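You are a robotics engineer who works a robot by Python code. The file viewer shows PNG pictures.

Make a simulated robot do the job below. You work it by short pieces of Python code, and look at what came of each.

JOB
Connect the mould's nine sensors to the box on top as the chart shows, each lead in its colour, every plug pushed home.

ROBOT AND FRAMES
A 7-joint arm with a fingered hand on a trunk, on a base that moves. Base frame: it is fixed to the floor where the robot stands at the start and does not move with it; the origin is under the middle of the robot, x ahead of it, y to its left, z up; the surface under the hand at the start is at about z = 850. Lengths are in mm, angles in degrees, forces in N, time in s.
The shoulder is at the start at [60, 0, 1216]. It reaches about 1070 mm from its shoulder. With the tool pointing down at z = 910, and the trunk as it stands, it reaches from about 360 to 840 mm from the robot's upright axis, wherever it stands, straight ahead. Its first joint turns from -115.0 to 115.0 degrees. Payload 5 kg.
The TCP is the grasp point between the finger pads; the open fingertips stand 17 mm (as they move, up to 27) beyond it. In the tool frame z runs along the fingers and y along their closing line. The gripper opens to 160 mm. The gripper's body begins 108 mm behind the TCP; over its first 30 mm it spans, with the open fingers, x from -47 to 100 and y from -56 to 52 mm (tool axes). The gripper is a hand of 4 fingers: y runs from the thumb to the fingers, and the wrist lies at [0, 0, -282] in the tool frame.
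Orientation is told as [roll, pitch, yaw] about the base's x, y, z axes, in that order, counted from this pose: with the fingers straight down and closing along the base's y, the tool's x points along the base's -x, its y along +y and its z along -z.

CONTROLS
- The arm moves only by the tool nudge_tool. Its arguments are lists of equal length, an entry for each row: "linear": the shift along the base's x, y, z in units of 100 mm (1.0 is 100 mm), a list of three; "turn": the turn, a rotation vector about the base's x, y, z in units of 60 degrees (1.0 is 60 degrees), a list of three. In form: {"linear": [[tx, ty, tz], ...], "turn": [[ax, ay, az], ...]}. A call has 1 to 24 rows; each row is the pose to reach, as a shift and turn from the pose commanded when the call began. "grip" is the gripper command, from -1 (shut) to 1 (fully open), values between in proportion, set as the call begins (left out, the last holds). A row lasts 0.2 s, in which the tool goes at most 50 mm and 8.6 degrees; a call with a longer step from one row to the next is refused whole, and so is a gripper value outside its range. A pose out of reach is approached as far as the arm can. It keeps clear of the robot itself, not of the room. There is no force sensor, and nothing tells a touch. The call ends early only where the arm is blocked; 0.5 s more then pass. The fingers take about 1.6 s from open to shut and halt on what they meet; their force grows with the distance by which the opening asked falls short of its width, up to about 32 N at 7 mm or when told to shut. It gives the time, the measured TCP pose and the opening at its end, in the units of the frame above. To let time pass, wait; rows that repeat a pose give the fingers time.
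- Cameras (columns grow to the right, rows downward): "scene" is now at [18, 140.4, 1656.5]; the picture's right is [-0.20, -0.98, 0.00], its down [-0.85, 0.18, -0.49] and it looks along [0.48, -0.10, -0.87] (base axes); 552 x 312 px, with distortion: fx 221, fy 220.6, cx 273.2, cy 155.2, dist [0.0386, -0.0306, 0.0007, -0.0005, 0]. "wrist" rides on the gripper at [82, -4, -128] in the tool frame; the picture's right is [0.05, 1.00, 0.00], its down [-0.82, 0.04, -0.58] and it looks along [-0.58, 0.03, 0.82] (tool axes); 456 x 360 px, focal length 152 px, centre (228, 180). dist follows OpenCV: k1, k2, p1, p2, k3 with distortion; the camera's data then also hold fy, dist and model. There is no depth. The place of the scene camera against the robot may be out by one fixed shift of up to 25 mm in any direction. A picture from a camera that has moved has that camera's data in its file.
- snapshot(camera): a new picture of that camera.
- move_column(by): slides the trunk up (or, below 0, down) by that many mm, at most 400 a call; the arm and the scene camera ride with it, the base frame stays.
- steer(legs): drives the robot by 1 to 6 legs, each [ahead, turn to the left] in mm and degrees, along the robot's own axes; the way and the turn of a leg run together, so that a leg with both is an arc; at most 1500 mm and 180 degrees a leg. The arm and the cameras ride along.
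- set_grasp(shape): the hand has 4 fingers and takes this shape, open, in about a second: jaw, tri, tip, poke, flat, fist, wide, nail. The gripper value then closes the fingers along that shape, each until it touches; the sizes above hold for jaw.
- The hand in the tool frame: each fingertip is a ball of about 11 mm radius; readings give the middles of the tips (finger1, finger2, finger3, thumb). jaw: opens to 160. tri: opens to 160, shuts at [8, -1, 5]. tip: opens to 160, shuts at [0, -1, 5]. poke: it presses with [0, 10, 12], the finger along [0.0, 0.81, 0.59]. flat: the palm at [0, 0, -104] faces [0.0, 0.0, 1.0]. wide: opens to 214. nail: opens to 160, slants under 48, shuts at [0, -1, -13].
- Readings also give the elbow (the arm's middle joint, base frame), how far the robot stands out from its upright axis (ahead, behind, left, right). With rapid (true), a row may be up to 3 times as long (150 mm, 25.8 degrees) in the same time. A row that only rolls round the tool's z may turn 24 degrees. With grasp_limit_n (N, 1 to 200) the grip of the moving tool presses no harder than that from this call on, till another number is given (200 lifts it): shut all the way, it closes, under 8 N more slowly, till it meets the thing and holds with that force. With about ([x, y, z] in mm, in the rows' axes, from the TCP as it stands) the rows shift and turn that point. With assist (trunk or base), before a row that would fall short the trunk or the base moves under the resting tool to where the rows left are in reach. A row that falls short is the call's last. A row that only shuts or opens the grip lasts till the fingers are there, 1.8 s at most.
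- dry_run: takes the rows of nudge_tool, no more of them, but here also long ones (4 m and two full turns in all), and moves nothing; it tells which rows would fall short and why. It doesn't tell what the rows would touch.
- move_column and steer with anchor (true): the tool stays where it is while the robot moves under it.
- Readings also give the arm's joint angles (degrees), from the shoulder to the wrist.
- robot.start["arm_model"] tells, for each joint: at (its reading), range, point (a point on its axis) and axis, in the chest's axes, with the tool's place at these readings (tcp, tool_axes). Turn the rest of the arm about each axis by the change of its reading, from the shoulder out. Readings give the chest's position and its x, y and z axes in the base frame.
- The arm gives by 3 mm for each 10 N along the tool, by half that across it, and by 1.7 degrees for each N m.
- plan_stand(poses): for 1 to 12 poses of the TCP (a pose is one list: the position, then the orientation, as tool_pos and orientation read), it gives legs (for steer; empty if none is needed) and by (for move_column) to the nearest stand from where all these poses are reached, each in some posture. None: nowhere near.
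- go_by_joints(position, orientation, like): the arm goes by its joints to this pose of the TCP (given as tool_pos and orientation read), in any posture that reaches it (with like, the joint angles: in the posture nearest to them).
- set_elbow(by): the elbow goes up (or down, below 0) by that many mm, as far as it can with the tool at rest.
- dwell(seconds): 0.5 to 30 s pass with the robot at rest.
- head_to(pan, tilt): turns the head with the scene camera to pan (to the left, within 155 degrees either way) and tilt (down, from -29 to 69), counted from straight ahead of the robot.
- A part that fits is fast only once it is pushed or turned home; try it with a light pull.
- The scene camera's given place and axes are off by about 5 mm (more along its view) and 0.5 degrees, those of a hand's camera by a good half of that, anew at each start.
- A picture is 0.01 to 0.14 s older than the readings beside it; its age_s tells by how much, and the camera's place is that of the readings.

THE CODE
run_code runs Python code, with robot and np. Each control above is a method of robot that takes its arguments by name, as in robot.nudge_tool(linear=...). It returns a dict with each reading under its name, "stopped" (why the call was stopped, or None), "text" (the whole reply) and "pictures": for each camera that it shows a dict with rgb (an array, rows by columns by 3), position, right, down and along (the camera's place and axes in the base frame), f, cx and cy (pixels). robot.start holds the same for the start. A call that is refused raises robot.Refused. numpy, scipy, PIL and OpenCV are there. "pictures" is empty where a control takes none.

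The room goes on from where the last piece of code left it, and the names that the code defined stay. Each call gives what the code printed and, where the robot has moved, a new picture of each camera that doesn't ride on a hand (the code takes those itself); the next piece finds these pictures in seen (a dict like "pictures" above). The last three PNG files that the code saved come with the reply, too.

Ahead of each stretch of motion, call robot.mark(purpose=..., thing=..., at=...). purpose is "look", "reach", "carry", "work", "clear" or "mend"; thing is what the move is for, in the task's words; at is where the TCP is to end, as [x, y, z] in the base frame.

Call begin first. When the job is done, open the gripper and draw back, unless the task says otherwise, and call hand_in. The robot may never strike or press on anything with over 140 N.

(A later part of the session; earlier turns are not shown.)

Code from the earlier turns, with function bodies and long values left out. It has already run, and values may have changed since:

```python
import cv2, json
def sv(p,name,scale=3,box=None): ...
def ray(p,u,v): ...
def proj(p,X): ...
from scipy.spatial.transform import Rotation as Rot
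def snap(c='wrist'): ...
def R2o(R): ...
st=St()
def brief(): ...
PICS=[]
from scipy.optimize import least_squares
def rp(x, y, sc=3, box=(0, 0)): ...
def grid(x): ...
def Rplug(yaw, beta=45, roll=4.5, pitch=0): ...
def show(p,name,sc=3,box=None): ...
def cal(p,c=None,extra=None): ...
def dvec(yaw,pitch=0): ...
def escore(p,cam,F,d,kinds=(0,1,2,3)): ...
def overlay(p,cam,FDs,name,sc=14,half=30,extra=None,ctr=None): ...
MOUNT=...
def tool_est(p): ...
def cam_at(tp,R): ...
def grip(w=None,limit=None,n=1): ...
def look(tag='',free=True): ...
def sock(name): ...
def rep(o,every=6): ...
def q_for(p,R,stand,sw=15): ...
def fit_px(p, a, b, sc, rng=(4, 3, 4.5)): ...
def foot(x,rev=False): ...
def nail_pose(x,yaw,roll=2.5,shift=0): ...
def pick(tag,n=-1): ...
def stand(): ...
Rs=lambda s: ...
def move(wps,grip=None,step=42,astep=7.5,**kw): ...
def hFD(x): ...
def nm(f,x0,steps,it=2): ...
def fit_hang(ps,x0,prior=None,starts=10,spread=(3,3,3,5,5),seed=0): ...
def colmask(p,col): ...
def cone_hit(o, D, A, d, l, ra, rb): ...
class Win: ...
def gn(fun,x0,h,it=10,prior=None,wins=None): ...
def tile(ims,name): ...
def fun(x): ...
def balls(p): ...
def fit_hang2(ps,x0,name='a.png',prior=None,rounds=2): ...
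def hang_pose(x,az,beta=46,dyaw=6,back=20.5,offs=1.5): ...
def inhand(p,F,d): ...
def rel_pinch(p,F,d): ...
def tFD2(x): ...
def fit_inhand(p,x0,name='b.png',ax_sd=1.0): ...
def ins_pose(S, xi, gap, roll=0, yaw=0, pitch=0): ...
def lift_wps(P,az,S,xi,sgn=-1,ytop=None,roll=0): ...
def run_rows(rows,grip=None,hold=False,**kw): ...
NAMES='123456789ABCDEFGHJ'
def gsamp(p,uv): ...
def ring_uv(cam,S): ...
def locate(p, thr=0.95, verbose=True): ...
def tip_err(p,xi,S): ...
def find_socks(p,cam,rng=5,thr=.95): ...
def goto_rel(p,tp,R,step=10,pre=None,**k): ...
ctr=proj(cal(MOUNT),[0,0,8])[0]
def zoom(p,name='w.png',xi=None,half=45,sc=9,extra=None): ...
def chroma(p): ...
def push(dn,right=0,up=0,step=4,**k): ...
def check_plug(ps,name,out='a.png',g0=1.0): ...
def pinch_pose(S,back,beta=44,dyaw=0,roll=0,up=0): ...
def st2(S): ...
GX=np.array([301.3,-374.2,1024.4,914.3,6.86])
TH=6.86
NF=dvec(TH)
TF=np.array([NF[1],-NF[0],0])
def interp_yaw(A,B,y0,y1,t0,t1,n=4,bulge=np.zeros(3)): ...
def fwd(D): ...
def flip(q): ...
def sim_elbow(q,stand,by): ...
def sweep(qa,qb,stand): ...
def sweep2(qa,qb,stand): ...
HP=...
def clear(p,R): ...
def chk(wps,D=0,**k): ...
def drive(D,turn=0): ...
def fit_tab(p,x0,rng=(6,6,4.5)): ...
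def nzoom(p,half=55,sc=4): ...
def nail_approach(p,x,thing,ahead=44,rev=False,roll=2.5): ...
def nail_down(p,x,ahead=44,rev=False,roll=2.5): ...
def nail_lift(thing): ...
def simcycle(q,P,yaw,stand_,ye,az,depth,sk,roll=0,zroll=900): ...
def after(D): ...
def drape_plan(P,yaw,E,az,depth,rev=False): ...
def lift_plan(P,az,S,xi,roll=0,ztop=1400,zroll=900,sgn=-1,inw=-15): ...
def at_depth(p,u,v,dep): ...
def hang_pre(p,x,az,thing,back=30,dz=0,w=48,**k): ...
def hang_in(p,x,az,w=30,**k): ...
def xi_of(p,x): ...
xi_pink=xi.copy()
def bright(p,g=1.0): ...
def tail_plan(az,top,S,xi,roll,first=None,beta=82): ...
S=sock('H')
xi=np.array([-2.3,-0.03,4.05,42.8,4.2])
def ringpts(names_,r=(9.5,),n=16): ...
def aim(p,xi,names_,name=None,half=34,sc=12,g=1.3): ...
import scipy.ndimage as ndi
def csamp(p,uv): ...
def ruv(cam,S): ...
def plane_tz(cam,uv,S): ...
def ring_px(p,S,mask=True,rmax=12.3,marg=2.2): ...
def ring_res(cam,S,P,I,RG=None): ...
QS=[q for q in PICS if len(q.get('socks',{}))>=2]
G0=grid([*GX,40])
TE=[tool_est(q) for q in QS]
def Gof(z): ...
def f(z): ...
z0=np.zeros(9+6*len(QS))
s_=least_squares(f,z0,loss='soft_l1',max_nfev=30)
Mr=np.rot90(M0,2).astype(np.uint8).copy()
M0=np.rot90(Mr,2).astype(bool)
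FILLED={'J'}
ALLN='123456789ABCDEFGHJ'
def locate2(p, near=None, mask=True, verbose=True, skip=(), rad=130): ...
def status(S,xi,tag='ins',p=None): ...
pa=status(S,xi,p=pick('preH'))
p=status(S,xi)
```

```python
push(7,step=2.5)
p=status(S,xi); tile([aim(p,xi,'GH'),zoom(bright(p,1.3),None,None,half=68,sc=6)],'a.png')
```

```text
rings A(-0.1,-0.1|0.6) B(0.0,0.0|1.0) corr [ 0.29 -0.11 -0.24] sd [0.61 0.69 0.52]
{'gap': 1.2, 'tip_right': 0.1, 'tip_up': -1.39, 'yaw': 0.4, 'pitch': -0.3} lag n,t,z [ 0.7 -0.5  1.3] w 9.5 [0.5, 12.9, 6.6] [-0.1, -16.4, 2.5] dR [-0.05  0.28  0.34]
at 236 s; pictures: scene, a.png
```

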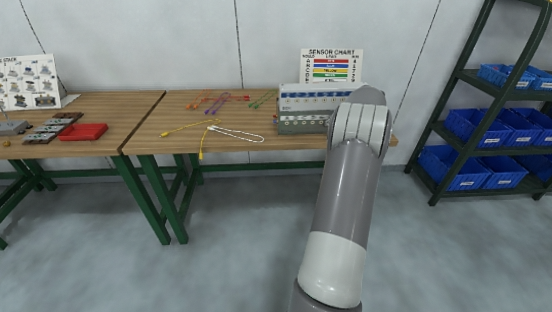

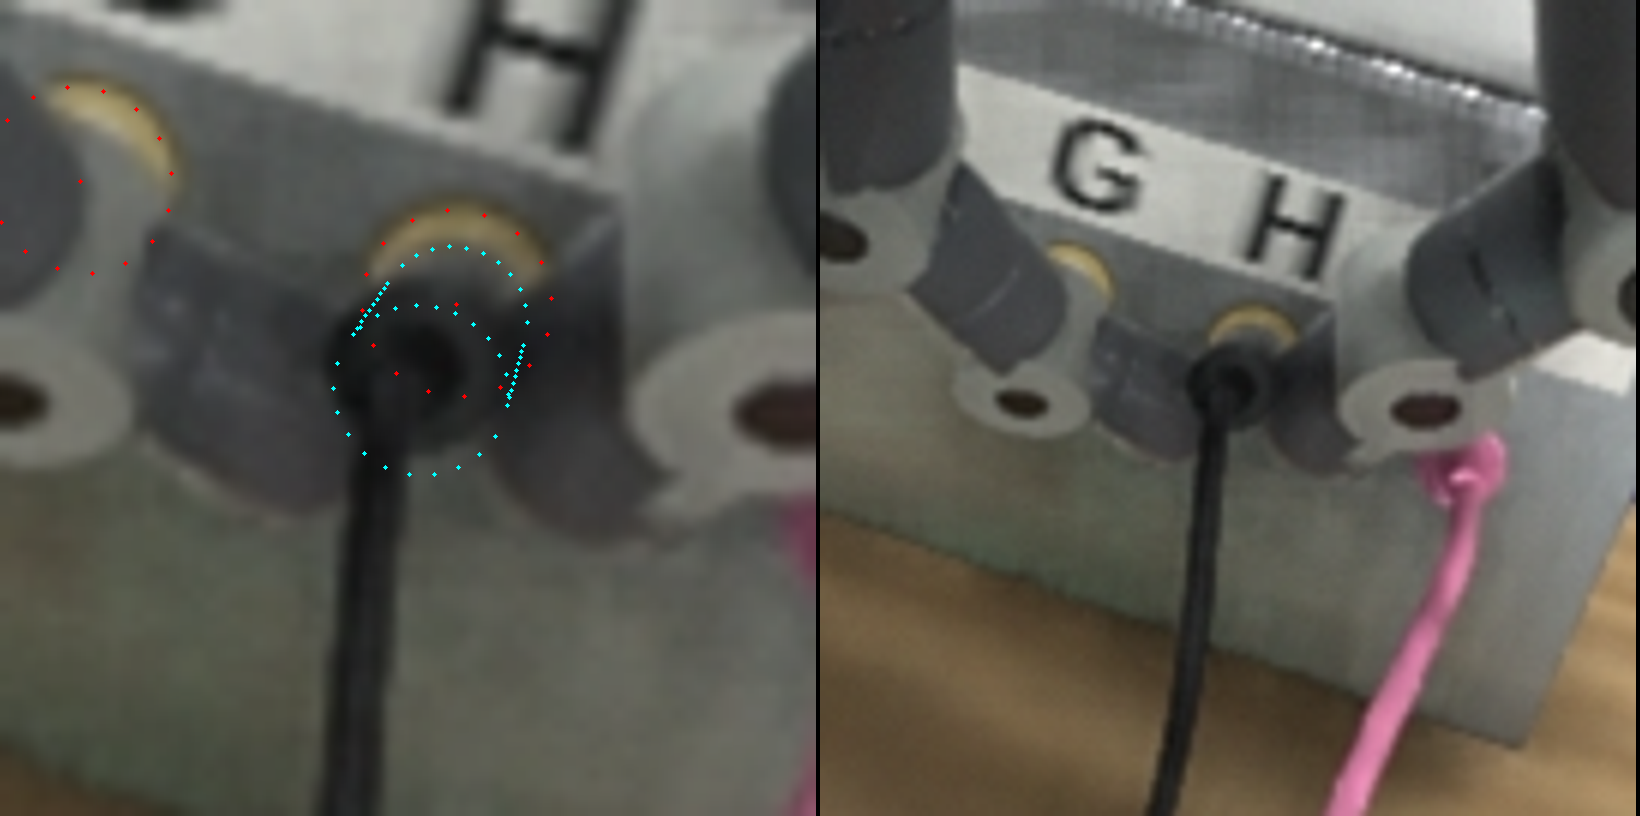

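```python
def seat(p,S,gap,half=17,sc=16,g=2.0,mark=True):
    return overlay(bright(p,g),p['cam'],[(S-gap*NF,NF)] if mark else [],None,sc=sc,half=half,ctr=ctr+[0,2])
pb=pick('ins',-2)
tile([seat(pb,S,7.5,mark=False),seat(p,S,1.2,mark=False),seat(p,S,1.2)],'a.png')
qj=[PICS[i] for i in (38,40,42,43)]
for q in qj: locate(q,verbose=False); print(tip_err(q,xi_pink,sock('J')),((q['cp']-q['ep'])@NF).round(1))
tile([seat(q,sock('J'),1,g=1.3,sc=13,mark=False) for q in qj],'b.png')
```

```text
{'gap': np.float64(13.8), 'tip_right': np.float64(1.69), 'tip_up': np.float64(-0.64), 'yaw': np.float64(-0.8), 'pitch': np.float64(-2.0)} -0.4
{'gap': np.float64(2.3), 'tip_right': np.float64(1.53), 'tip_up': np.float64(1.63), 'yaw': np.float64(-0.8), 'pitch': np.float64(-2.1)} 1.5
{'gap': np.float64(-1.6), 'tip_right': np.float64(1.25), 'tip_up': np.float64(1.01), 'yaw': np.float64(-0.7), 'pitch': np.float64(-2.1)} 4.2
{'gap': np.float64(-0.7), 'tip_right': np.float64(0.52), 'tip_up': np.float64(-0.16), 'yaw': np.float64(-0.8), 'pitch': np.float64(-1.9)} -1.4
at 236 s; pictures: a.png, b.png
```

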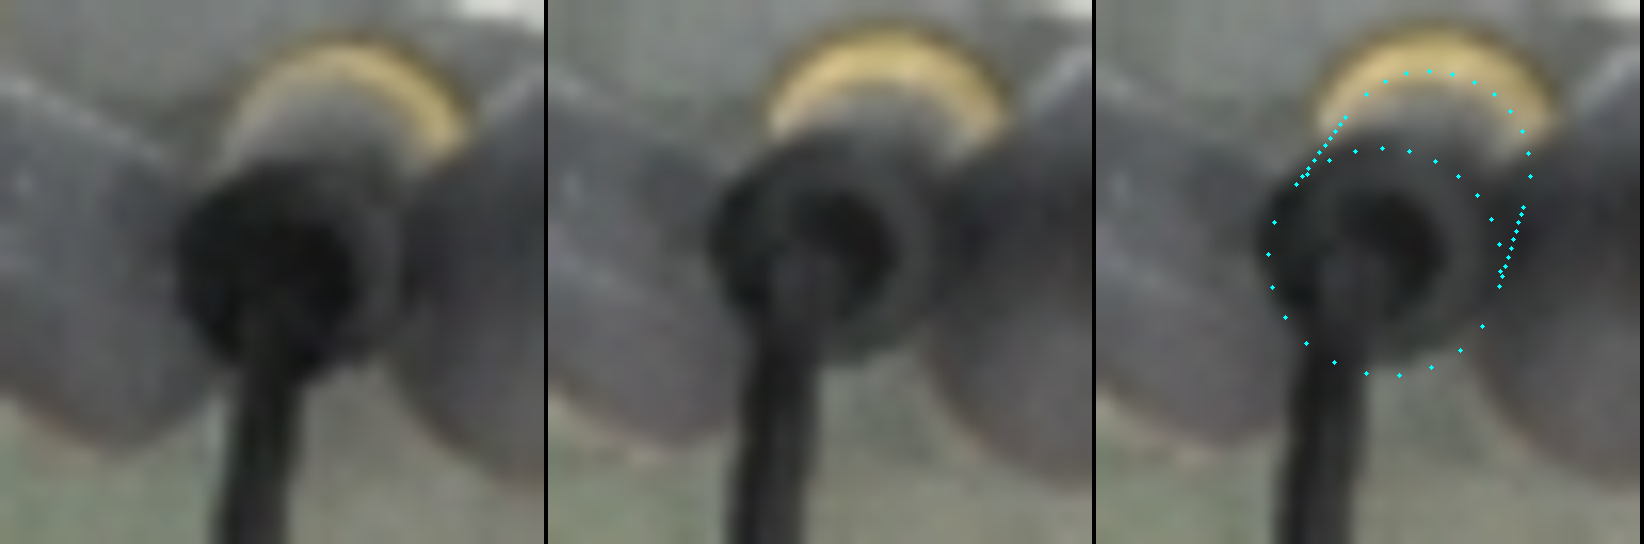

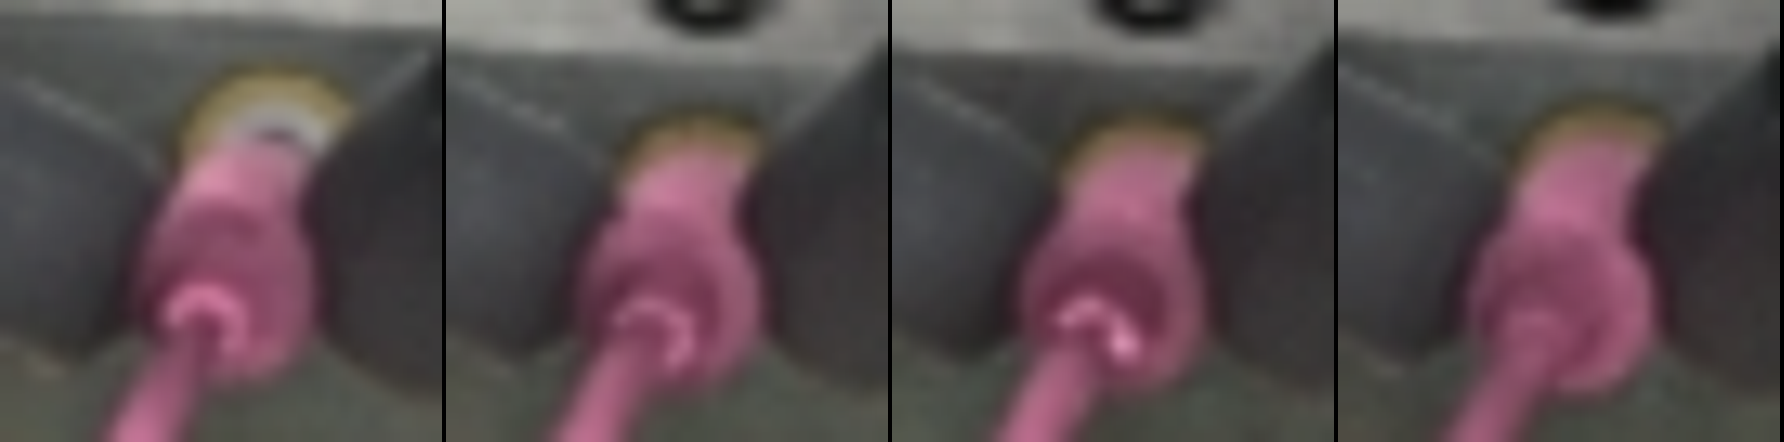

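```python
push(6,up=.3,step=2)
p=status(S,xi); tile([seat(p,S,.7,mark=False),seat(p,S,.7),zoom(bright(p,1.3),None,None,half=68,sc=4)],'a.png')
```

```text
rings A(-0.1,0.0|0.6) B(0.0,-0.0|1.0) corr [-0.7   0.43 -0.05] sd [0.7  0.83 0.51]
{'gap': -1.0, 'tip_right': 1.06, 'tip_up': -1.72, 'yaw': 1.2, 'pitch': -0.6} lag n,t,z [ 4.6 -2.   1.7] w 9.5 [0.8, 14.0, 5.7] [-0.2, -14.9, 2.3] dR [-0.02  0.56  1.16]
at 237 s; pictures: scene, a.png
```

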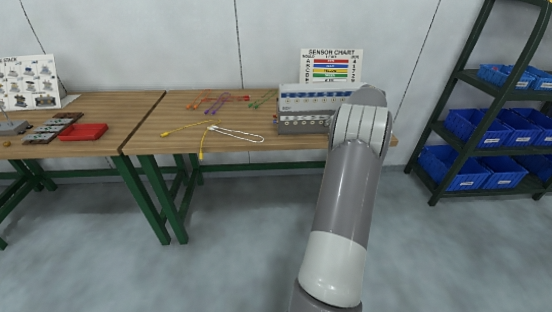

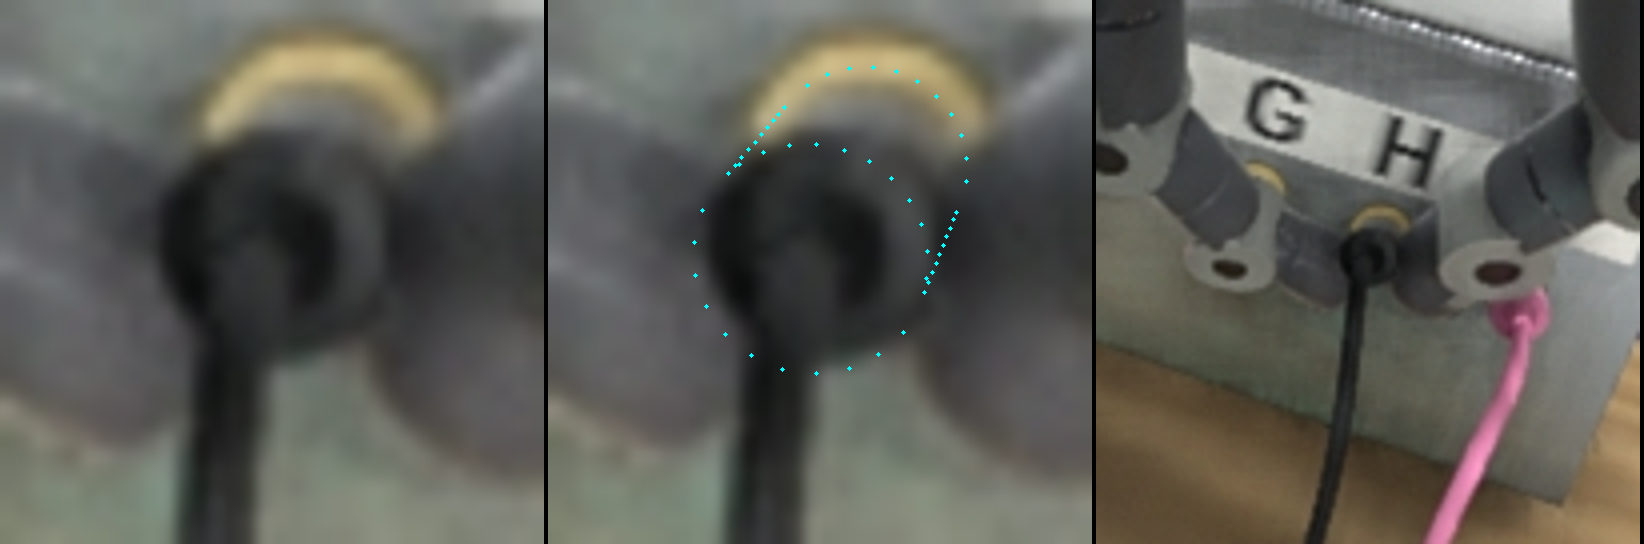

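```python
push(2,right=-.3,up=.3,step=2)
p=status(S,xi); i1=seat(p,S,.7,mark=False)
lag=(p['cp']-p['ep'])@NF
push(-(lag+1.8)-0.8,right=.3,up=-1.2,step=4)
p=status(S,xi); tile([i1,seat(p,S,.7,mark=False),seat(p,S,.7)],'a.png')
```

```text
rings A(-0.1,-0.0|0.6) B(0.0,0.0|1.0) corr [ 0.19 -0.04 -0.17] sd [0.58 0.69 0.51]
{'gap': -1.6, 'tip_right': 0.57, 'tip_up': -1.62, 'yaw': 1.4, 'pitch': -0.7} lag n,t,z [ 6.  -1.9  1.9] w 9.6 [0.8, 14.0, 5.7] [-0.2, -14.9, 2.3] dR [-0.06  0.63  1.35]
rings A(-0.1,-0.0|0.6) B(0.0,0.0|1.0) corr [ 0.01  0.09 -0.61] sd [0.57 0.7  0.62]
{'gap': 0.5, 'tip_right': -0.01, 'tip_up': -1.4, 'yaw': 0.6, 'pitch': -0.2} lag n,t,z [-0.5 -0.5  0.8] w 9.5 [0.8, 14.0, 5.7] [-0.2, -14.9, 2.3] dR [0.05 0.12 0.53]
at 239 s; pictures: scene, a.png
```

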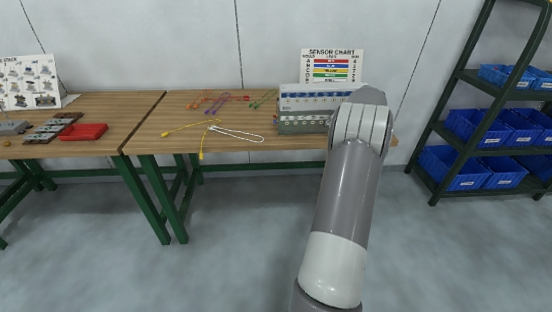

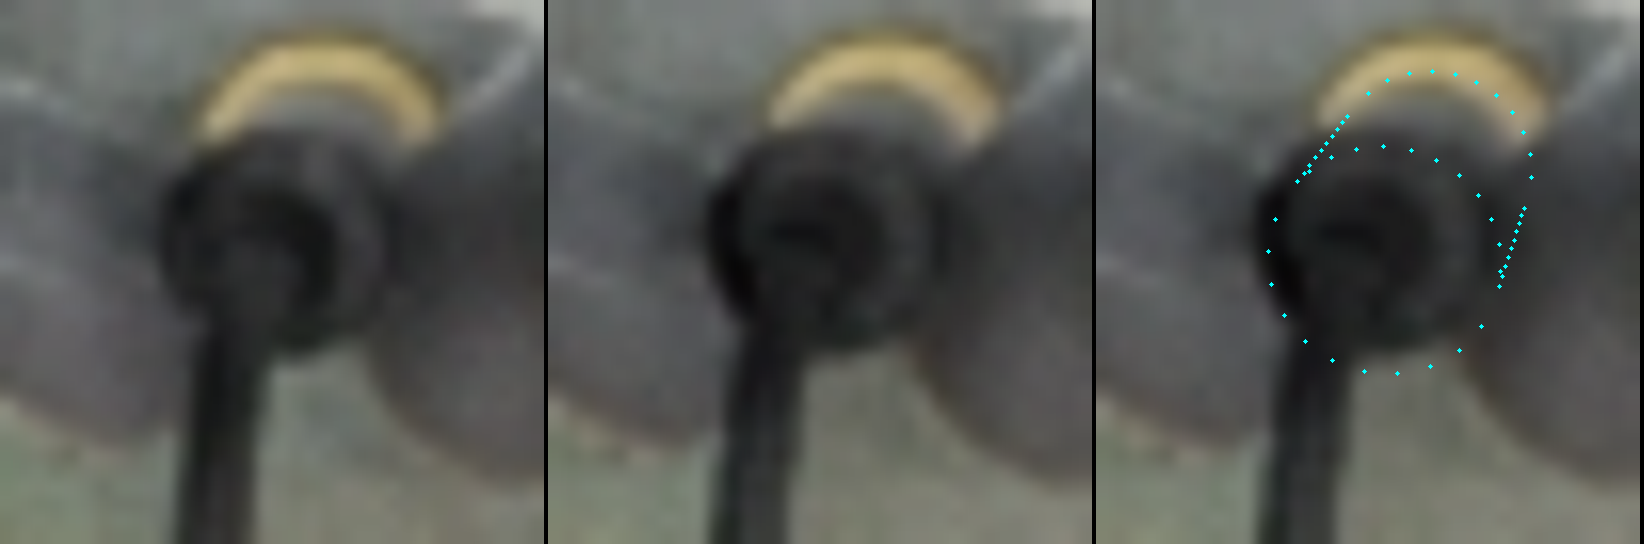

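```python
robot.mark(purpose='clear',thing='black lead',at=list(st.cp-25*NF+[0,0,85]))
grip(21)
cJ=pick('checkJ2'); print(cJ['ep']-sock('J'),R2o(cJ['eR']))
Rc_=Rplug(TH+4,44,-6)
move([(st.cp-6*NF+[0,0,22],st.cR,12),(st.cp-22*NF+[0,0,85],Rc_,30)]); brief()
p=look('checkH'); FILLED.add('H'); locate2(p,'H')
z,ims=check_plug([p],'H'); z2,ims2=check_plug([p],'J'); show(p,'b.png',2.5)
tile([overlay(bright(p,1.5),p['cam'],[],None,sc=14,half=22,ctr=proj(p['cam'],S-14*NF)[0]),overlay(bright(p,1.5),p['cam'],[(S-.7*NF,NF)],None,sc=14,half=22),ims2[0]],'a.png')
```

```text
[-50.16  -6.33  85.3 ] [  0.14 -42.04  12.52]
t 241.9 pos [267.9, -499.3, 999.0] ori [-8.4, -43.5, 16.8] w 21.5 cmd-meas [0.61 0.5  1.22] q [61.2, 37.1, -4.5, 64.2, 19.1, 48.5, -154.6] stop None
rings 1(0.0,-0.0|1.0) 7(0.0,0.0|1.0) 8(-0.0,-0.0|1.0) A(-0.0,0.0|1.0) E(-0.0,-0.0|0.8) F(0.0,0.0|1.0) G(-0.0,0.0|1.0) corr [-0.24  0.57 -0.01] sd [0.27 0.1  0.13]
H gap,right,up,yaw,pitch [-1.69  0.14  0.02  1.2  -0.06] rms 6.6
J gap,right,up,yaw,pitch [ 0.89  0.03 -0.01  0.37  0.22] rms 4.9
at 242 s; pictures: scene, b.png, a.png
```

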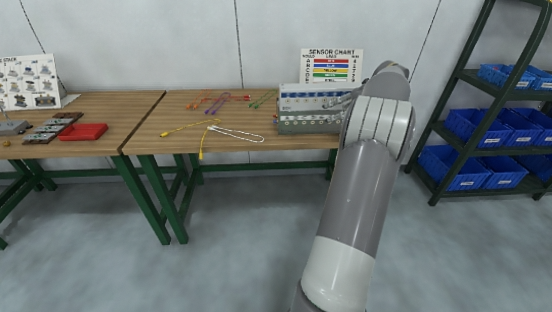

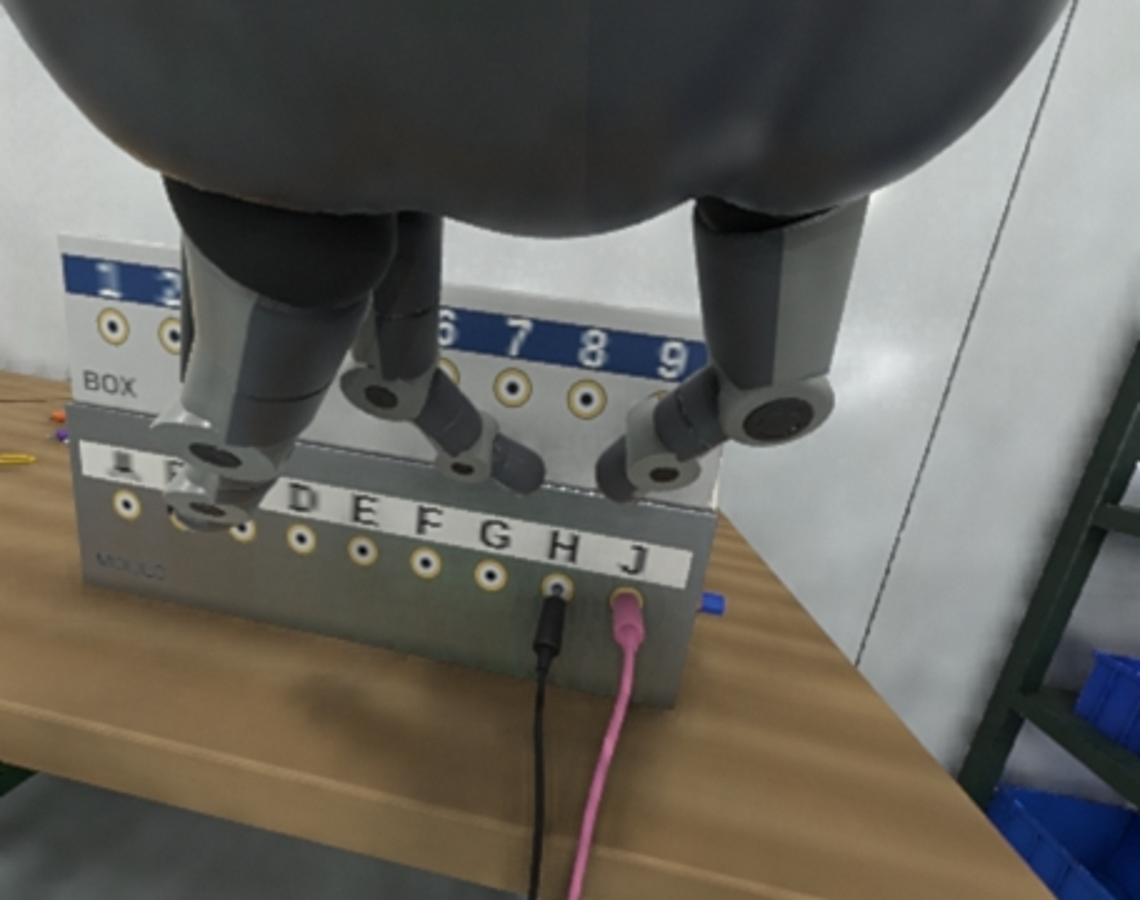

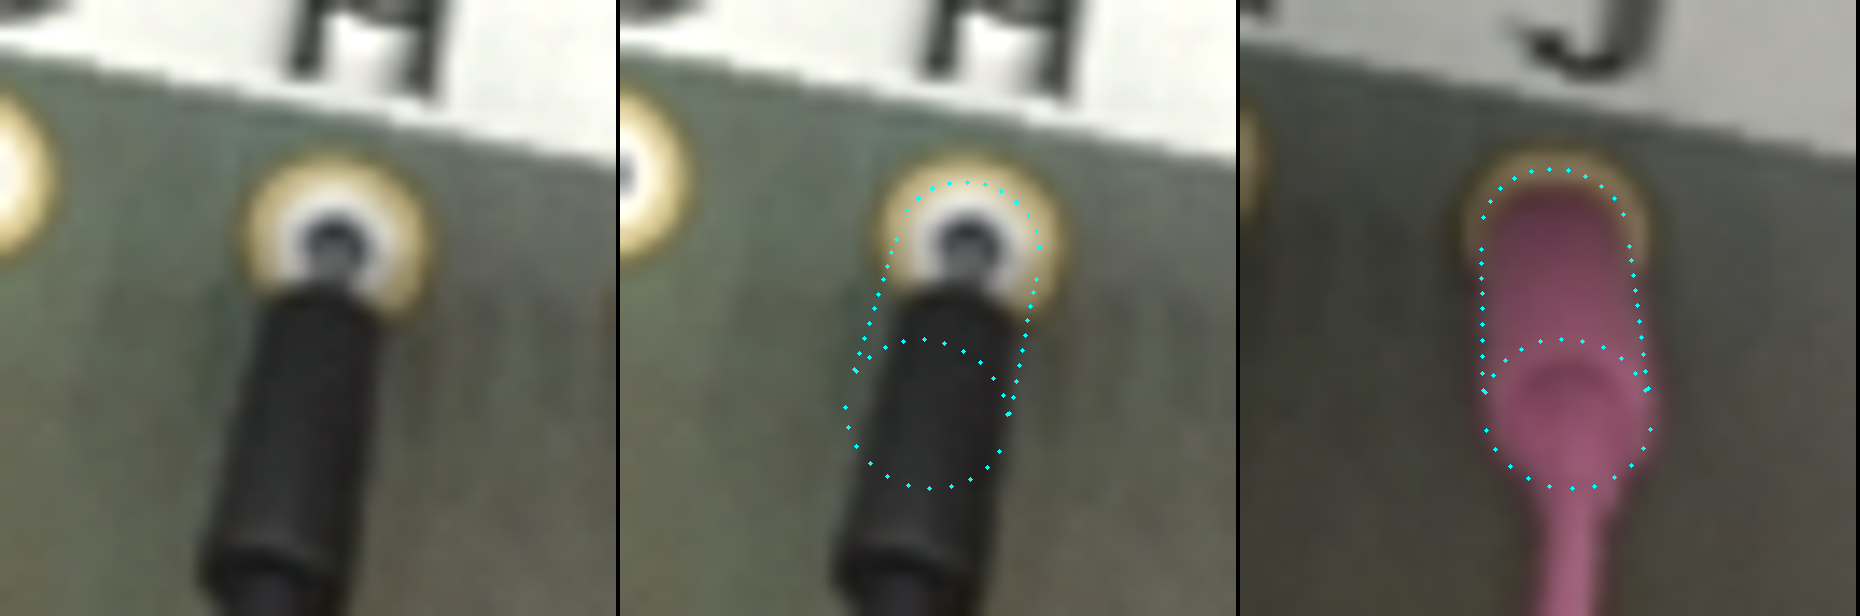

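```python
FILLED.discard('H')
p=look('checkH'); locate2(p,'H',skip='H'); show(p,'b.png',2.5)
tile([overlay(bright(p,1.5),p['cam'],[],None,sc=14,half=26,ctr=proj(p['cam'],S-24*NF)[0])],'a.png')
s=snap('scene'); sv(s,'c.png',5,(250,80,450,312))
```

```text
rings 1(0.0,-0.0|1.0) 7(0.0,0.0|1.0) 8(-0.0,-0.0|1.0) A(-0.0,0.0|1.0) E(0.0,-0.0|0.8) F(0.0,0.0|1.0) G(-0.0,-0.0|1.0) corr [-0.24  0.56 -0.02] sd [0.27 0.1  0.14]
at 242 s; pictures: b.png, a.png, c.png
```

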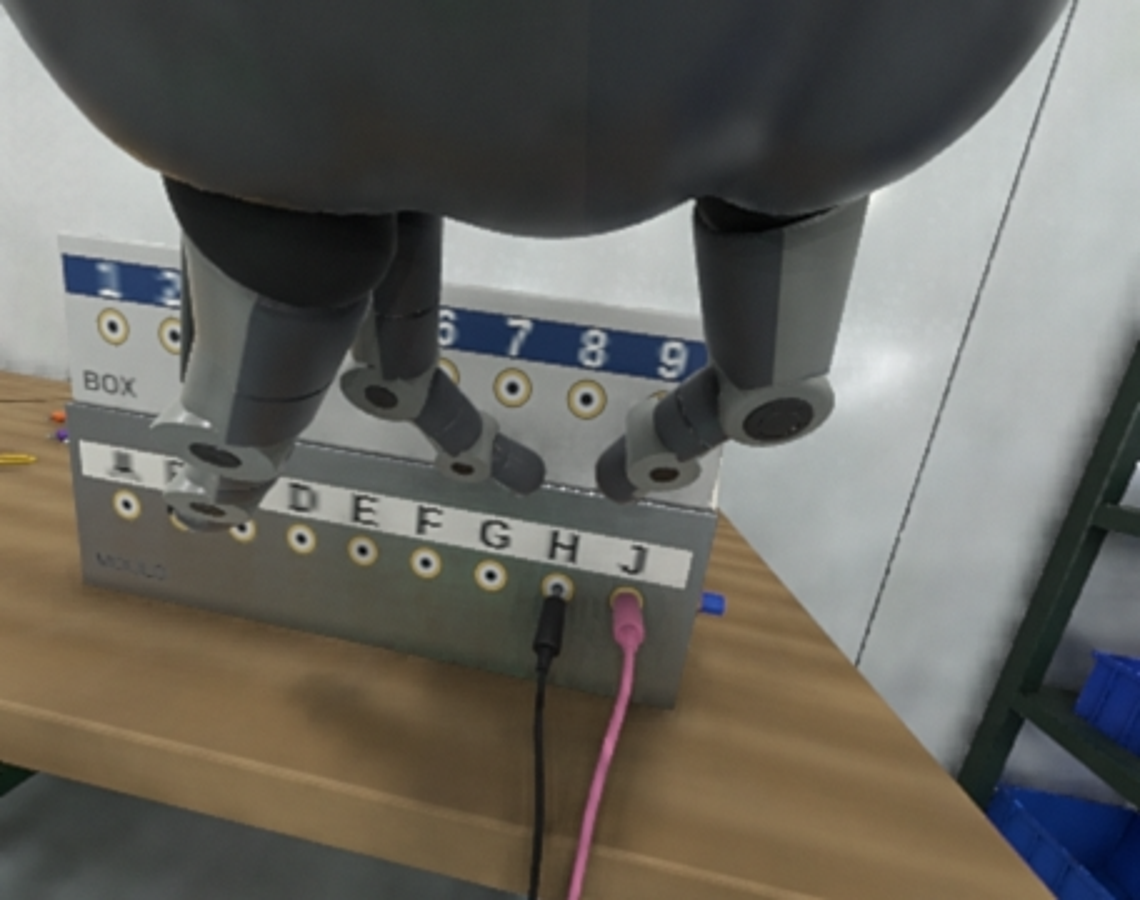

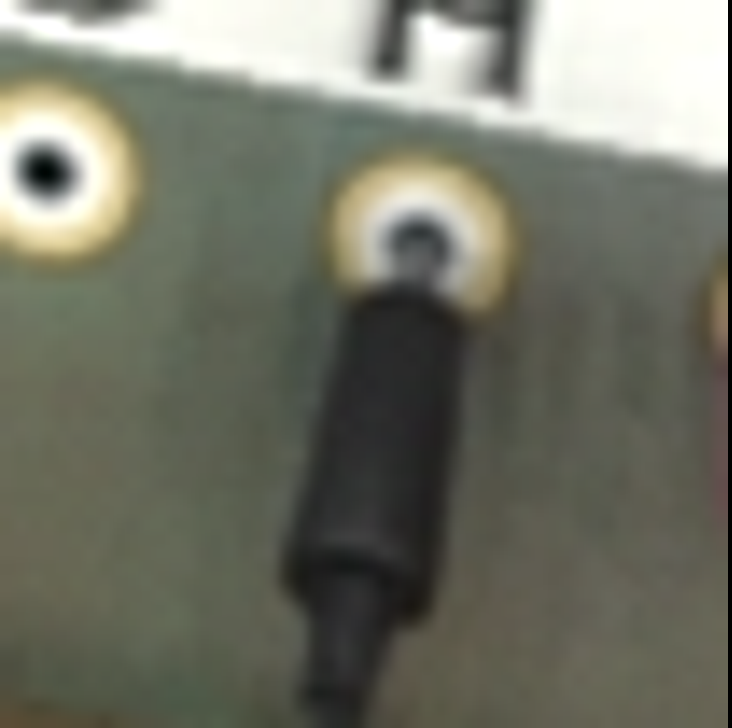

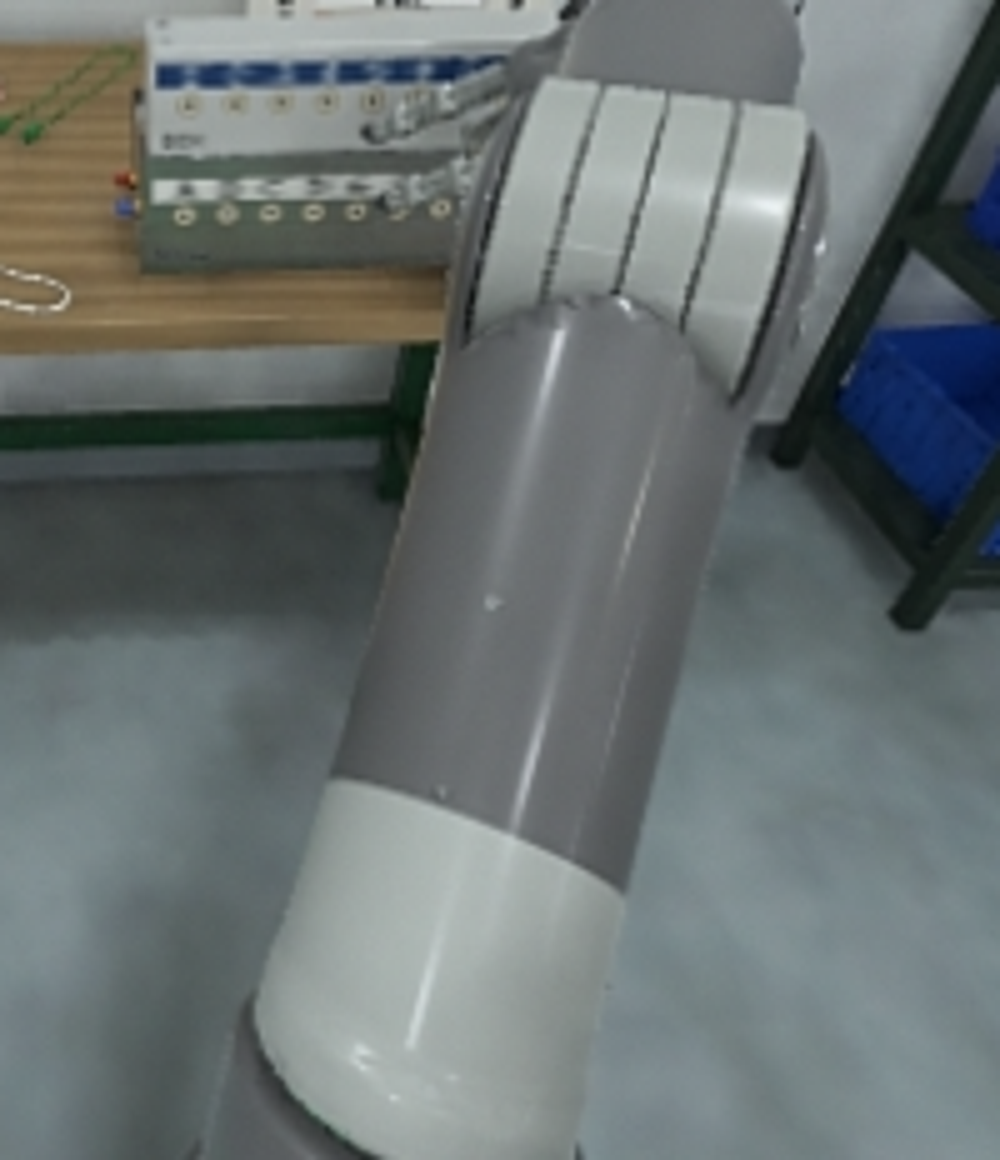

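```python
def FDh(z):
    d=dvec(TH+z[3],z[4]); return S+z[0]*NF+z[1]*TF+[0,0,z[2]]-12*d,d
best=None
for pit in (15,25,35,45):
  for dep in (1,3.5):
    z=np.array([dep,0,0.5,0,pit]); pr=(np.array([3,0,1,0,pit]),np.array([2,.5,1.,6,15]))
    for k in range(2):
        W=Win(p,p['cam'],*FDh(z),ss=3,pad=4)
        z,rms,sd=gn(lambda z:W.res(*FDh(z)).ravel(),z,[.4,.3,.3,1.2,1.2],it=6,prior=pr)
    print(pit,dep,z.round(1),round(rms,2),round(escore(p,p['cam'],*FDh(z)),2))
    if best is None or rms<best[0]: best=(rms,z)
zb=best[1]
c=proj(p['cam'],S-24*NF)[0]
tile([overlay(bright(p,1.8),p['cam'],[FDh(z_)],None,sc=11,half=26,ctr=c,extra=[FDh(z_)[0]+12*FDh(z_)[1],FDh(z_)[0]-39*FDh(z_)[1]]) for z_ in (zb,[3,0,1,0,22],[3,0,1,0,32])],'a.png')
```

```text
15 1 [ 4.4 -0.   1.1  1.3 32.7] 5.33 4.74
15 3.5 [ 3.8  0.   0.4  1.4 25.9] 5.58 4.89
25 1 [ 4.5  0.2  1.5  0.9 35.6] 5.3 4.71
25 3.5 [ 4.1  0.1  1.3  1.1 33. ] 5.29 4.7
35 1 [ 4.9  0.   1.5  1.3 38. ] 4.92 4.65
35 3.5 [ 4.9  0.   1.4  1.3 37.4] 4.94 4.67
45 1 [ 5.9 -0.   1.7  1.1 42. ] 4.8 5.03
45 3.5 [ 4.7  0.   1.6  1.2 37.8] 4.8 4.68
at 242 s; pictures: a.png
```

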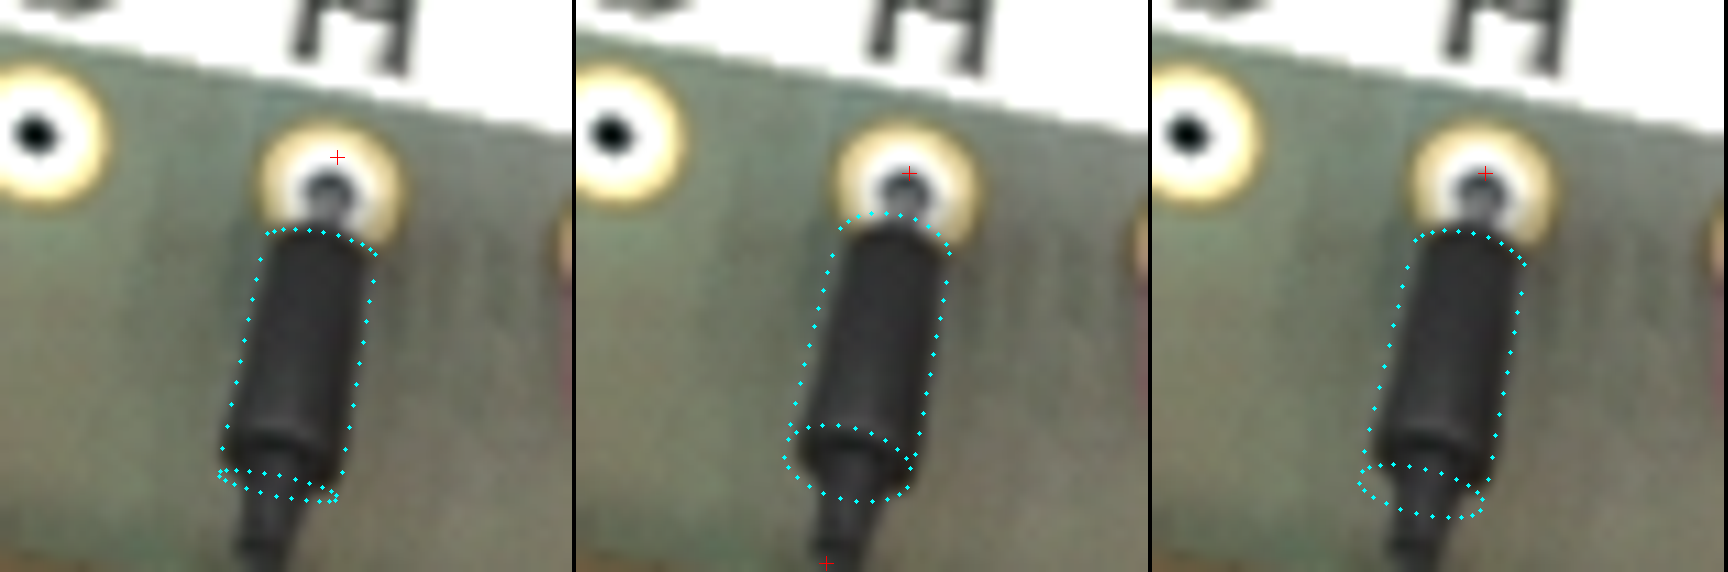

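```python
T_=cal(MOUNT)
def tpl(x,y,sc,X):
    o,d=ray(T_,*rp(x,y,sc)); return (o+d*(X-o[0])/d[0]).round(1)
print('closed thumb',tpl(778,568,3,13),tpl(915,503,3,14),'f2',tpl(575,563,3,11),tpl(478,481,3,12),'f1',tpl(345,633,3,41),tpl(293,557,3,42))
print('open21 thumb',tpl(663,473,2.5,13),tpl(778,418,2.5,14),'f2',tpl(462,467,2.5,11),tpl(381,396,2.5,12),'f1',tpl(207,510,2.5,41),tpl(215,455,2.5,42),p['tips'])
print('radii',tpl(823,568,3,13),tpl(982,500,3,14),tpl(545,555,3,11),tpl(222,535,3,42))
print(HP)
for i in range(-8,-2): q=PICS[i]; f3=q['ep']+q['eR']@np.array(q['tips'][2]); print(q['tag'],'finger3 centre from ring plane',((S-f3)@NF).round(1),q['tips'][2],'lag',((q['cp']-q['ep'])@NF).round(1))
```

```text
closed thumb [ 13.  -29.1 -15.7] [ 14.  -55.4 -48.9] f2 [11.  33.5 -9.8] [ 12.   50.2 -47.9] f1 [ 41.   88.3 -17.5] [ 42.   73.4 -57.7]
open21 thumb [ 13.  -34.2 -16.3] [ 14.  -59.5 -49.6] f2 [ 11.   39.8 -10.8] [ 12.   54.6 -49.7] f1 [ 41.  106.6 -28. ] [ 42.   77.7 -61.1] [[30.6, 121.7, -12.0], [-0.2, 21.4, 5.7], [-29.8, 124.0, -13.2], [-0.4, -23.4, 3.3]]
radii [ 13.  -42.1 -16.9] [ 14.  -69.9 -50.9] [ 11.   42.1 -13.7] [ 42.   82.  -64.3]
[[   0.   25.    5.   12.]
 [   0.  -27.    4.   13.]
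 [  30.  123.  -13.   13.]
 [ -30.  123.  -13.   13.]
 [  30.   85.  -60.   16.]
 [ -30.   85.  -60.   16.]
 [   0.  -62.  -48.   18.]
 [   0.   55.  -50.   15.]
 [  91.   -2. -143.   22.]
 [ -52.    0. -143.   20.]
 [   0.    0. -140.   56.]
 [   0.    0. -220.   48.]
 [   0.    0. -282.   55.]]
ins finger3 centre from ring plane 23.6 [-29.2, 94.7, 4.9] lag -1.5
ins finger3 centre from ring plane 14.7 [-29.2, 94.7, 4.9] lag 0.1
ins finger3 centre from ring plane 9.3 [-29.9, 96.5, 3.3] lag 0.7
ins finger3 centre from ring plane 8.1 [-29.8, 97.6, 4.4] lag 4.6
ins finger3 centre from ring plane 7.8 [-29.8, 97.6, 4.4] lag 6.0
ins finger3 centre from ring plane 8.1 [-30.0, 95.8, 4.3] lag -0.5
at 242 s; pictures: none, as the robot has not moved
```

```python
def hand_pts(w):
    # spheres of the fingers in the tool frame for opening w (w<=15: holding)
    s=max(0,(w-10)/11.5); L=lambda a,b,s=s:np.array(a)+(np.array(b)-a)*s; k=min(s,1)
    P=[(*L([0,-16.3,3],[0,-23.4,3.3]),12,'thumb'),(*L([0,14.5,6],[0,21.4,5.7]),10.5,'f2')]
    for dx in (-6,6):
        P+=[(*L([dx,-29.1,-15.7],[dx,-34.2,-16.3]),12.5,'thumbK'),(*L([dx,-42,-32],[dx,-47,-33]),12.5,'thumbM'),(*L([dx,-55.4,-48.9],[dx,-59.5,-49.6]),14,'thumbP'),(*L([dx*.6,33.5,-9.8],[dx*.6,39.8,-10.8]),10,'f2K'),(*L([dx*.6,50.2,-47.9],[dx*.6,54.6,-49.7]),12,'f2P')]
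    for X,n in ((30,'f1'),(-30,'f3')):
        P+=[(*L([X,94.5,4.5],[X,122.5,-12.5],k),10.5,n),(*L([X,88.3,-17.5],[X,106.6,-28],k),12,n+'K'),(*L([X,73.4,-57.7],[X,77.7,-61],k),13,n+'P'),(X,50,-100,16,n+'B')]
    P+=[(*h,'body') for h in HP[8:]]
    return np.array([q[:4] for q in P],float),[q[4] for q in P]
def room(p,R,w,filled=None,txt=True):
    H,nm_=hand_pts(w); X=p+H[:,:3]@R.T; r=H[:,3]; s=(X-sock('E'))@NF-1.5; t=(X-sock('E'))@TF
    dm=np.linalg.norm(np.maximum(0,np.c_[np.maximum(-s,s-165),abs(t)-200,X[:,2]-1072]),axis=1)-r
    dt=np.linalg.norm(np.maximum(0,np.c_[-86-s,np.maximum(X[:,2]-850,808-X[:,2])]),axis=1)-r
    out={'face':(round(dm.min(),1),nm_[dm.argmin()]),'table':(round(dt.min(),1),nm_[dt.argmin()])}
    db=np.full(len(X),999.);dc=db.copy()
    for k in (FILLED if filled is None else filled):
        e=X-sock(k); a=-(e@NF); rad=np.hypot(e@TF,e[:,2]); db=np.minimum(db,np.hypot(np.maximum(0,a-28),np.maximum(0,rad-7.4))-r)
        C=np.array([sock(k)-b*NF+[0,0,h] for b,h in ((30,0),(39,0),(46,-2),(52,-6),(58,-13),(63,-22),(69,-34),(75,-46))]); dc=np.minimum(dc,np.linalg.norm(X[:,None]-C,axis=2).min(1)-r-2.3)
    out['plug']=(round(db.min(),1),nm_[db.argmin()]); out['cord']=(round(dc.min(),1),nm_[dc.argmin()])
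    return ' '.join('%s %.1f %s;'%(k,*v) for k,v in out.items()) if txt else out
def droop_pose(z,back,beta,dyaw,roll,offs=0.5):
    F,d=FDh(z); M=Rot.from_euler('ZYX',[TH+z[3],-z[4],roll],degrees=True).as_matrix(); R=M@Rplug(dyaw,beta,0)
    return F-back*d+M[:,2]*offs-R@np.array([0,-1,4.6]),R
zb=np.array([2.2,0,.3,1.2,24.5])
for beta,dy,ro in ((34,9,-10),(34,9,-5),(30,10,-10),(30,10,-13),(38,8,-8),(26,11,-13)):
    g_=droop_pose(zb,22.5,beta,dy,ro); h_=droop_pose([11.4,0,0,0,0],22.5,beta,dy,ro)
    print(beta,dy,ro,'\n  open',room(*g_,22),'\n  shut',room(*g_,10),'\n  home',room(*h_,10),'\n  rel ',room(*h_,20))
```

```text
34 9 -10 
  open face 17.9 thumb; table -2.6 f1; plug -0.3 thumb; cord -8.0 thumbK; 
  shut face 13.6 f3; table -5.4 f1; plug 3.3 thumbK; cord -3.2 thumbK; 
  home face 4.5 f3; table 22.2 f1; plug 4.4 thumbK; cord 8.4 thumbK; 
  rel  face 10.0 thumb; table 30.3 f1; plug 0.6 thumb; cord 7.5 thumbK;
34 9 -5 
  open face 17.1 thumb; table 6.5 f1; plug -0.4 thumbK; cord -10.0 thumbK; 
  shut face 17.2 f3; table 1.5 f1; plug 1.0 thumbK; cord -4.6 thumbK; 
  home face 4.5 f3; table 29.8 f1; plug 1.7 thumbK; cord 5.5 thumbK; 
  rel  face 10.0 thumb; table 40.0 f1; plug -0.2 thumb; cord 4.3 thumbK;
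30 10 -10 
  open face 17.5 thumb; table -1.2 f1; plug -0.3 thumb; cord -7.3 thumbK; 
  shut face 13.4 f3; table -4.8 f1; plug 2.6 thumbK; cord -2.9 thumbK; 
  home face 5.1 f3; table 24.1 f1; plug 4.8 thumbK; cord 9.2 thumbK; 
  rel  face 9.5 thumb; table 32.7 f1; plug 0.7 thumb; cord 8.1 thumb;
30 10 -13 
  open face 18.0 thumb; table -6.6 f1; plug -0.4 thumb; cord -5.4 thumbK; 
  shut face 11.2 f3; table -8.8 f1; plug 4.2 thumbK; cord -1.5 thumbK; 
  home face 5.1 f3; table 19.6 f1; plug 6.4 thumbK; cord 11.0 thumbK; 
  rel  face 9.5 thumb; table 27.0 f1; plug 1.3 thumb; cord 8.6 thumb;
38 8 -8 
  open face 18.0 thumb; table -0.3 f1; plug -0.1 thumb; cord -8.9 thumbK; 
  shut face 15.3 f3; table -3.1 f1; plug 3.3 thumbK; cord -3.7 thumbK; 
  home face 4.0 f3; table 23.4 f1; plug 3.1 thumbK; cord 6.0 thumbK; 
  rel  face 10.4 thumb; table 31.7 f1; plug 0.2 thumb; cord 4.9 thumbK;
26 11 -13 
  open face 17.6 thumb; table -5.1 f1; plug -0.4 thumb; cord -4.3 thumbK; 
  shut face 11.1 f3; table -8.0 f1; plug 3.8 thumbK; cord -0.8 thumbK; 
  home face 5.9 f3; table 21.6 f1; plug 6.8 thumb; cord 11.8 thumbK; 
  rel  face 9.1 thumb; table 29.5 f1; plug 1.4 thumb; cord 8.9 thumb;
at 242 s; pictures: none, as the robot has not moved
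```

```python
GP=dict(back=22.5,beta=31,dyaw=10,roll=-5)
gp,gR=droop_pose(zb,**GP); print(room(gp,gR,22),room(gp,gR,10))
pc=p; off=st.cp-p['ep']
robot.mark(purpose='mend',thing='black lead',at=list(gp))
up=np.array([0,0,1.])*.85-NF*.5
w=[(gp+off+up*24,gR,22)]; chk(w); move(w)
p=look('re'); locate2(p,'H',skip='H'); print('at',p['ep']-gp-up*24)
z=zb.copy(); pr=(zb,np.array([1.5,.5,.7,4,8]))
Ws=[Win(q,q['cam'],*FDh(z),ss=3,pad=4) for q in (pc,p)]
z,rms,sd=gn(lambda z:np.concatenate([W.res(*FDh(z)).ravel() for W in Ws]),z,[.4,.3,.3,1.2,1.2],it=6,prior=pr); print(z,rms)
tile([overlay(bright(p,1.8),p['cam'],[FDh(z_)] if z_ is not None else [],None,sc=11,half=26,ctr=proj(p['cam'],S-24*NF)[0]) for z_ in (zb,z,None)],'a.png'); show(p,'b.png',2)
```

```text
face 16.7 thumb; table 7.4 f1; plug -1.5 thumbK; cord -9.9 thumbK; face 17.4 f3; table 1.8 f1; plug 0.2 thumbK; cord -4.7 thumbK;
4 rows maxerr 0  min|q6| 22  maxstep 13  q4max 79 q1 65..85 q5 24..31 q7 -171..-159 end [  85.   42.   30.   79.   28.   22. -171.] clear mould 24 table 26
rings 6(0.0,-0.0|1.0) 7(0.0,0.0|1.0) 8(-0.0,0.0|1.0) 9(-0.4,-0.2|0.3) E(-0.0,-0.0|0.6) corr [-0.06 -0.15 -0.74] sd [0.39 0.25 0.26]
at [ 1.04 -1.06  0.73]
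[ 2.75  0.54 -1.26  1.47 16.58] 6.070151389205686
at 243 s; pictures: scene, a.png, b.png
```

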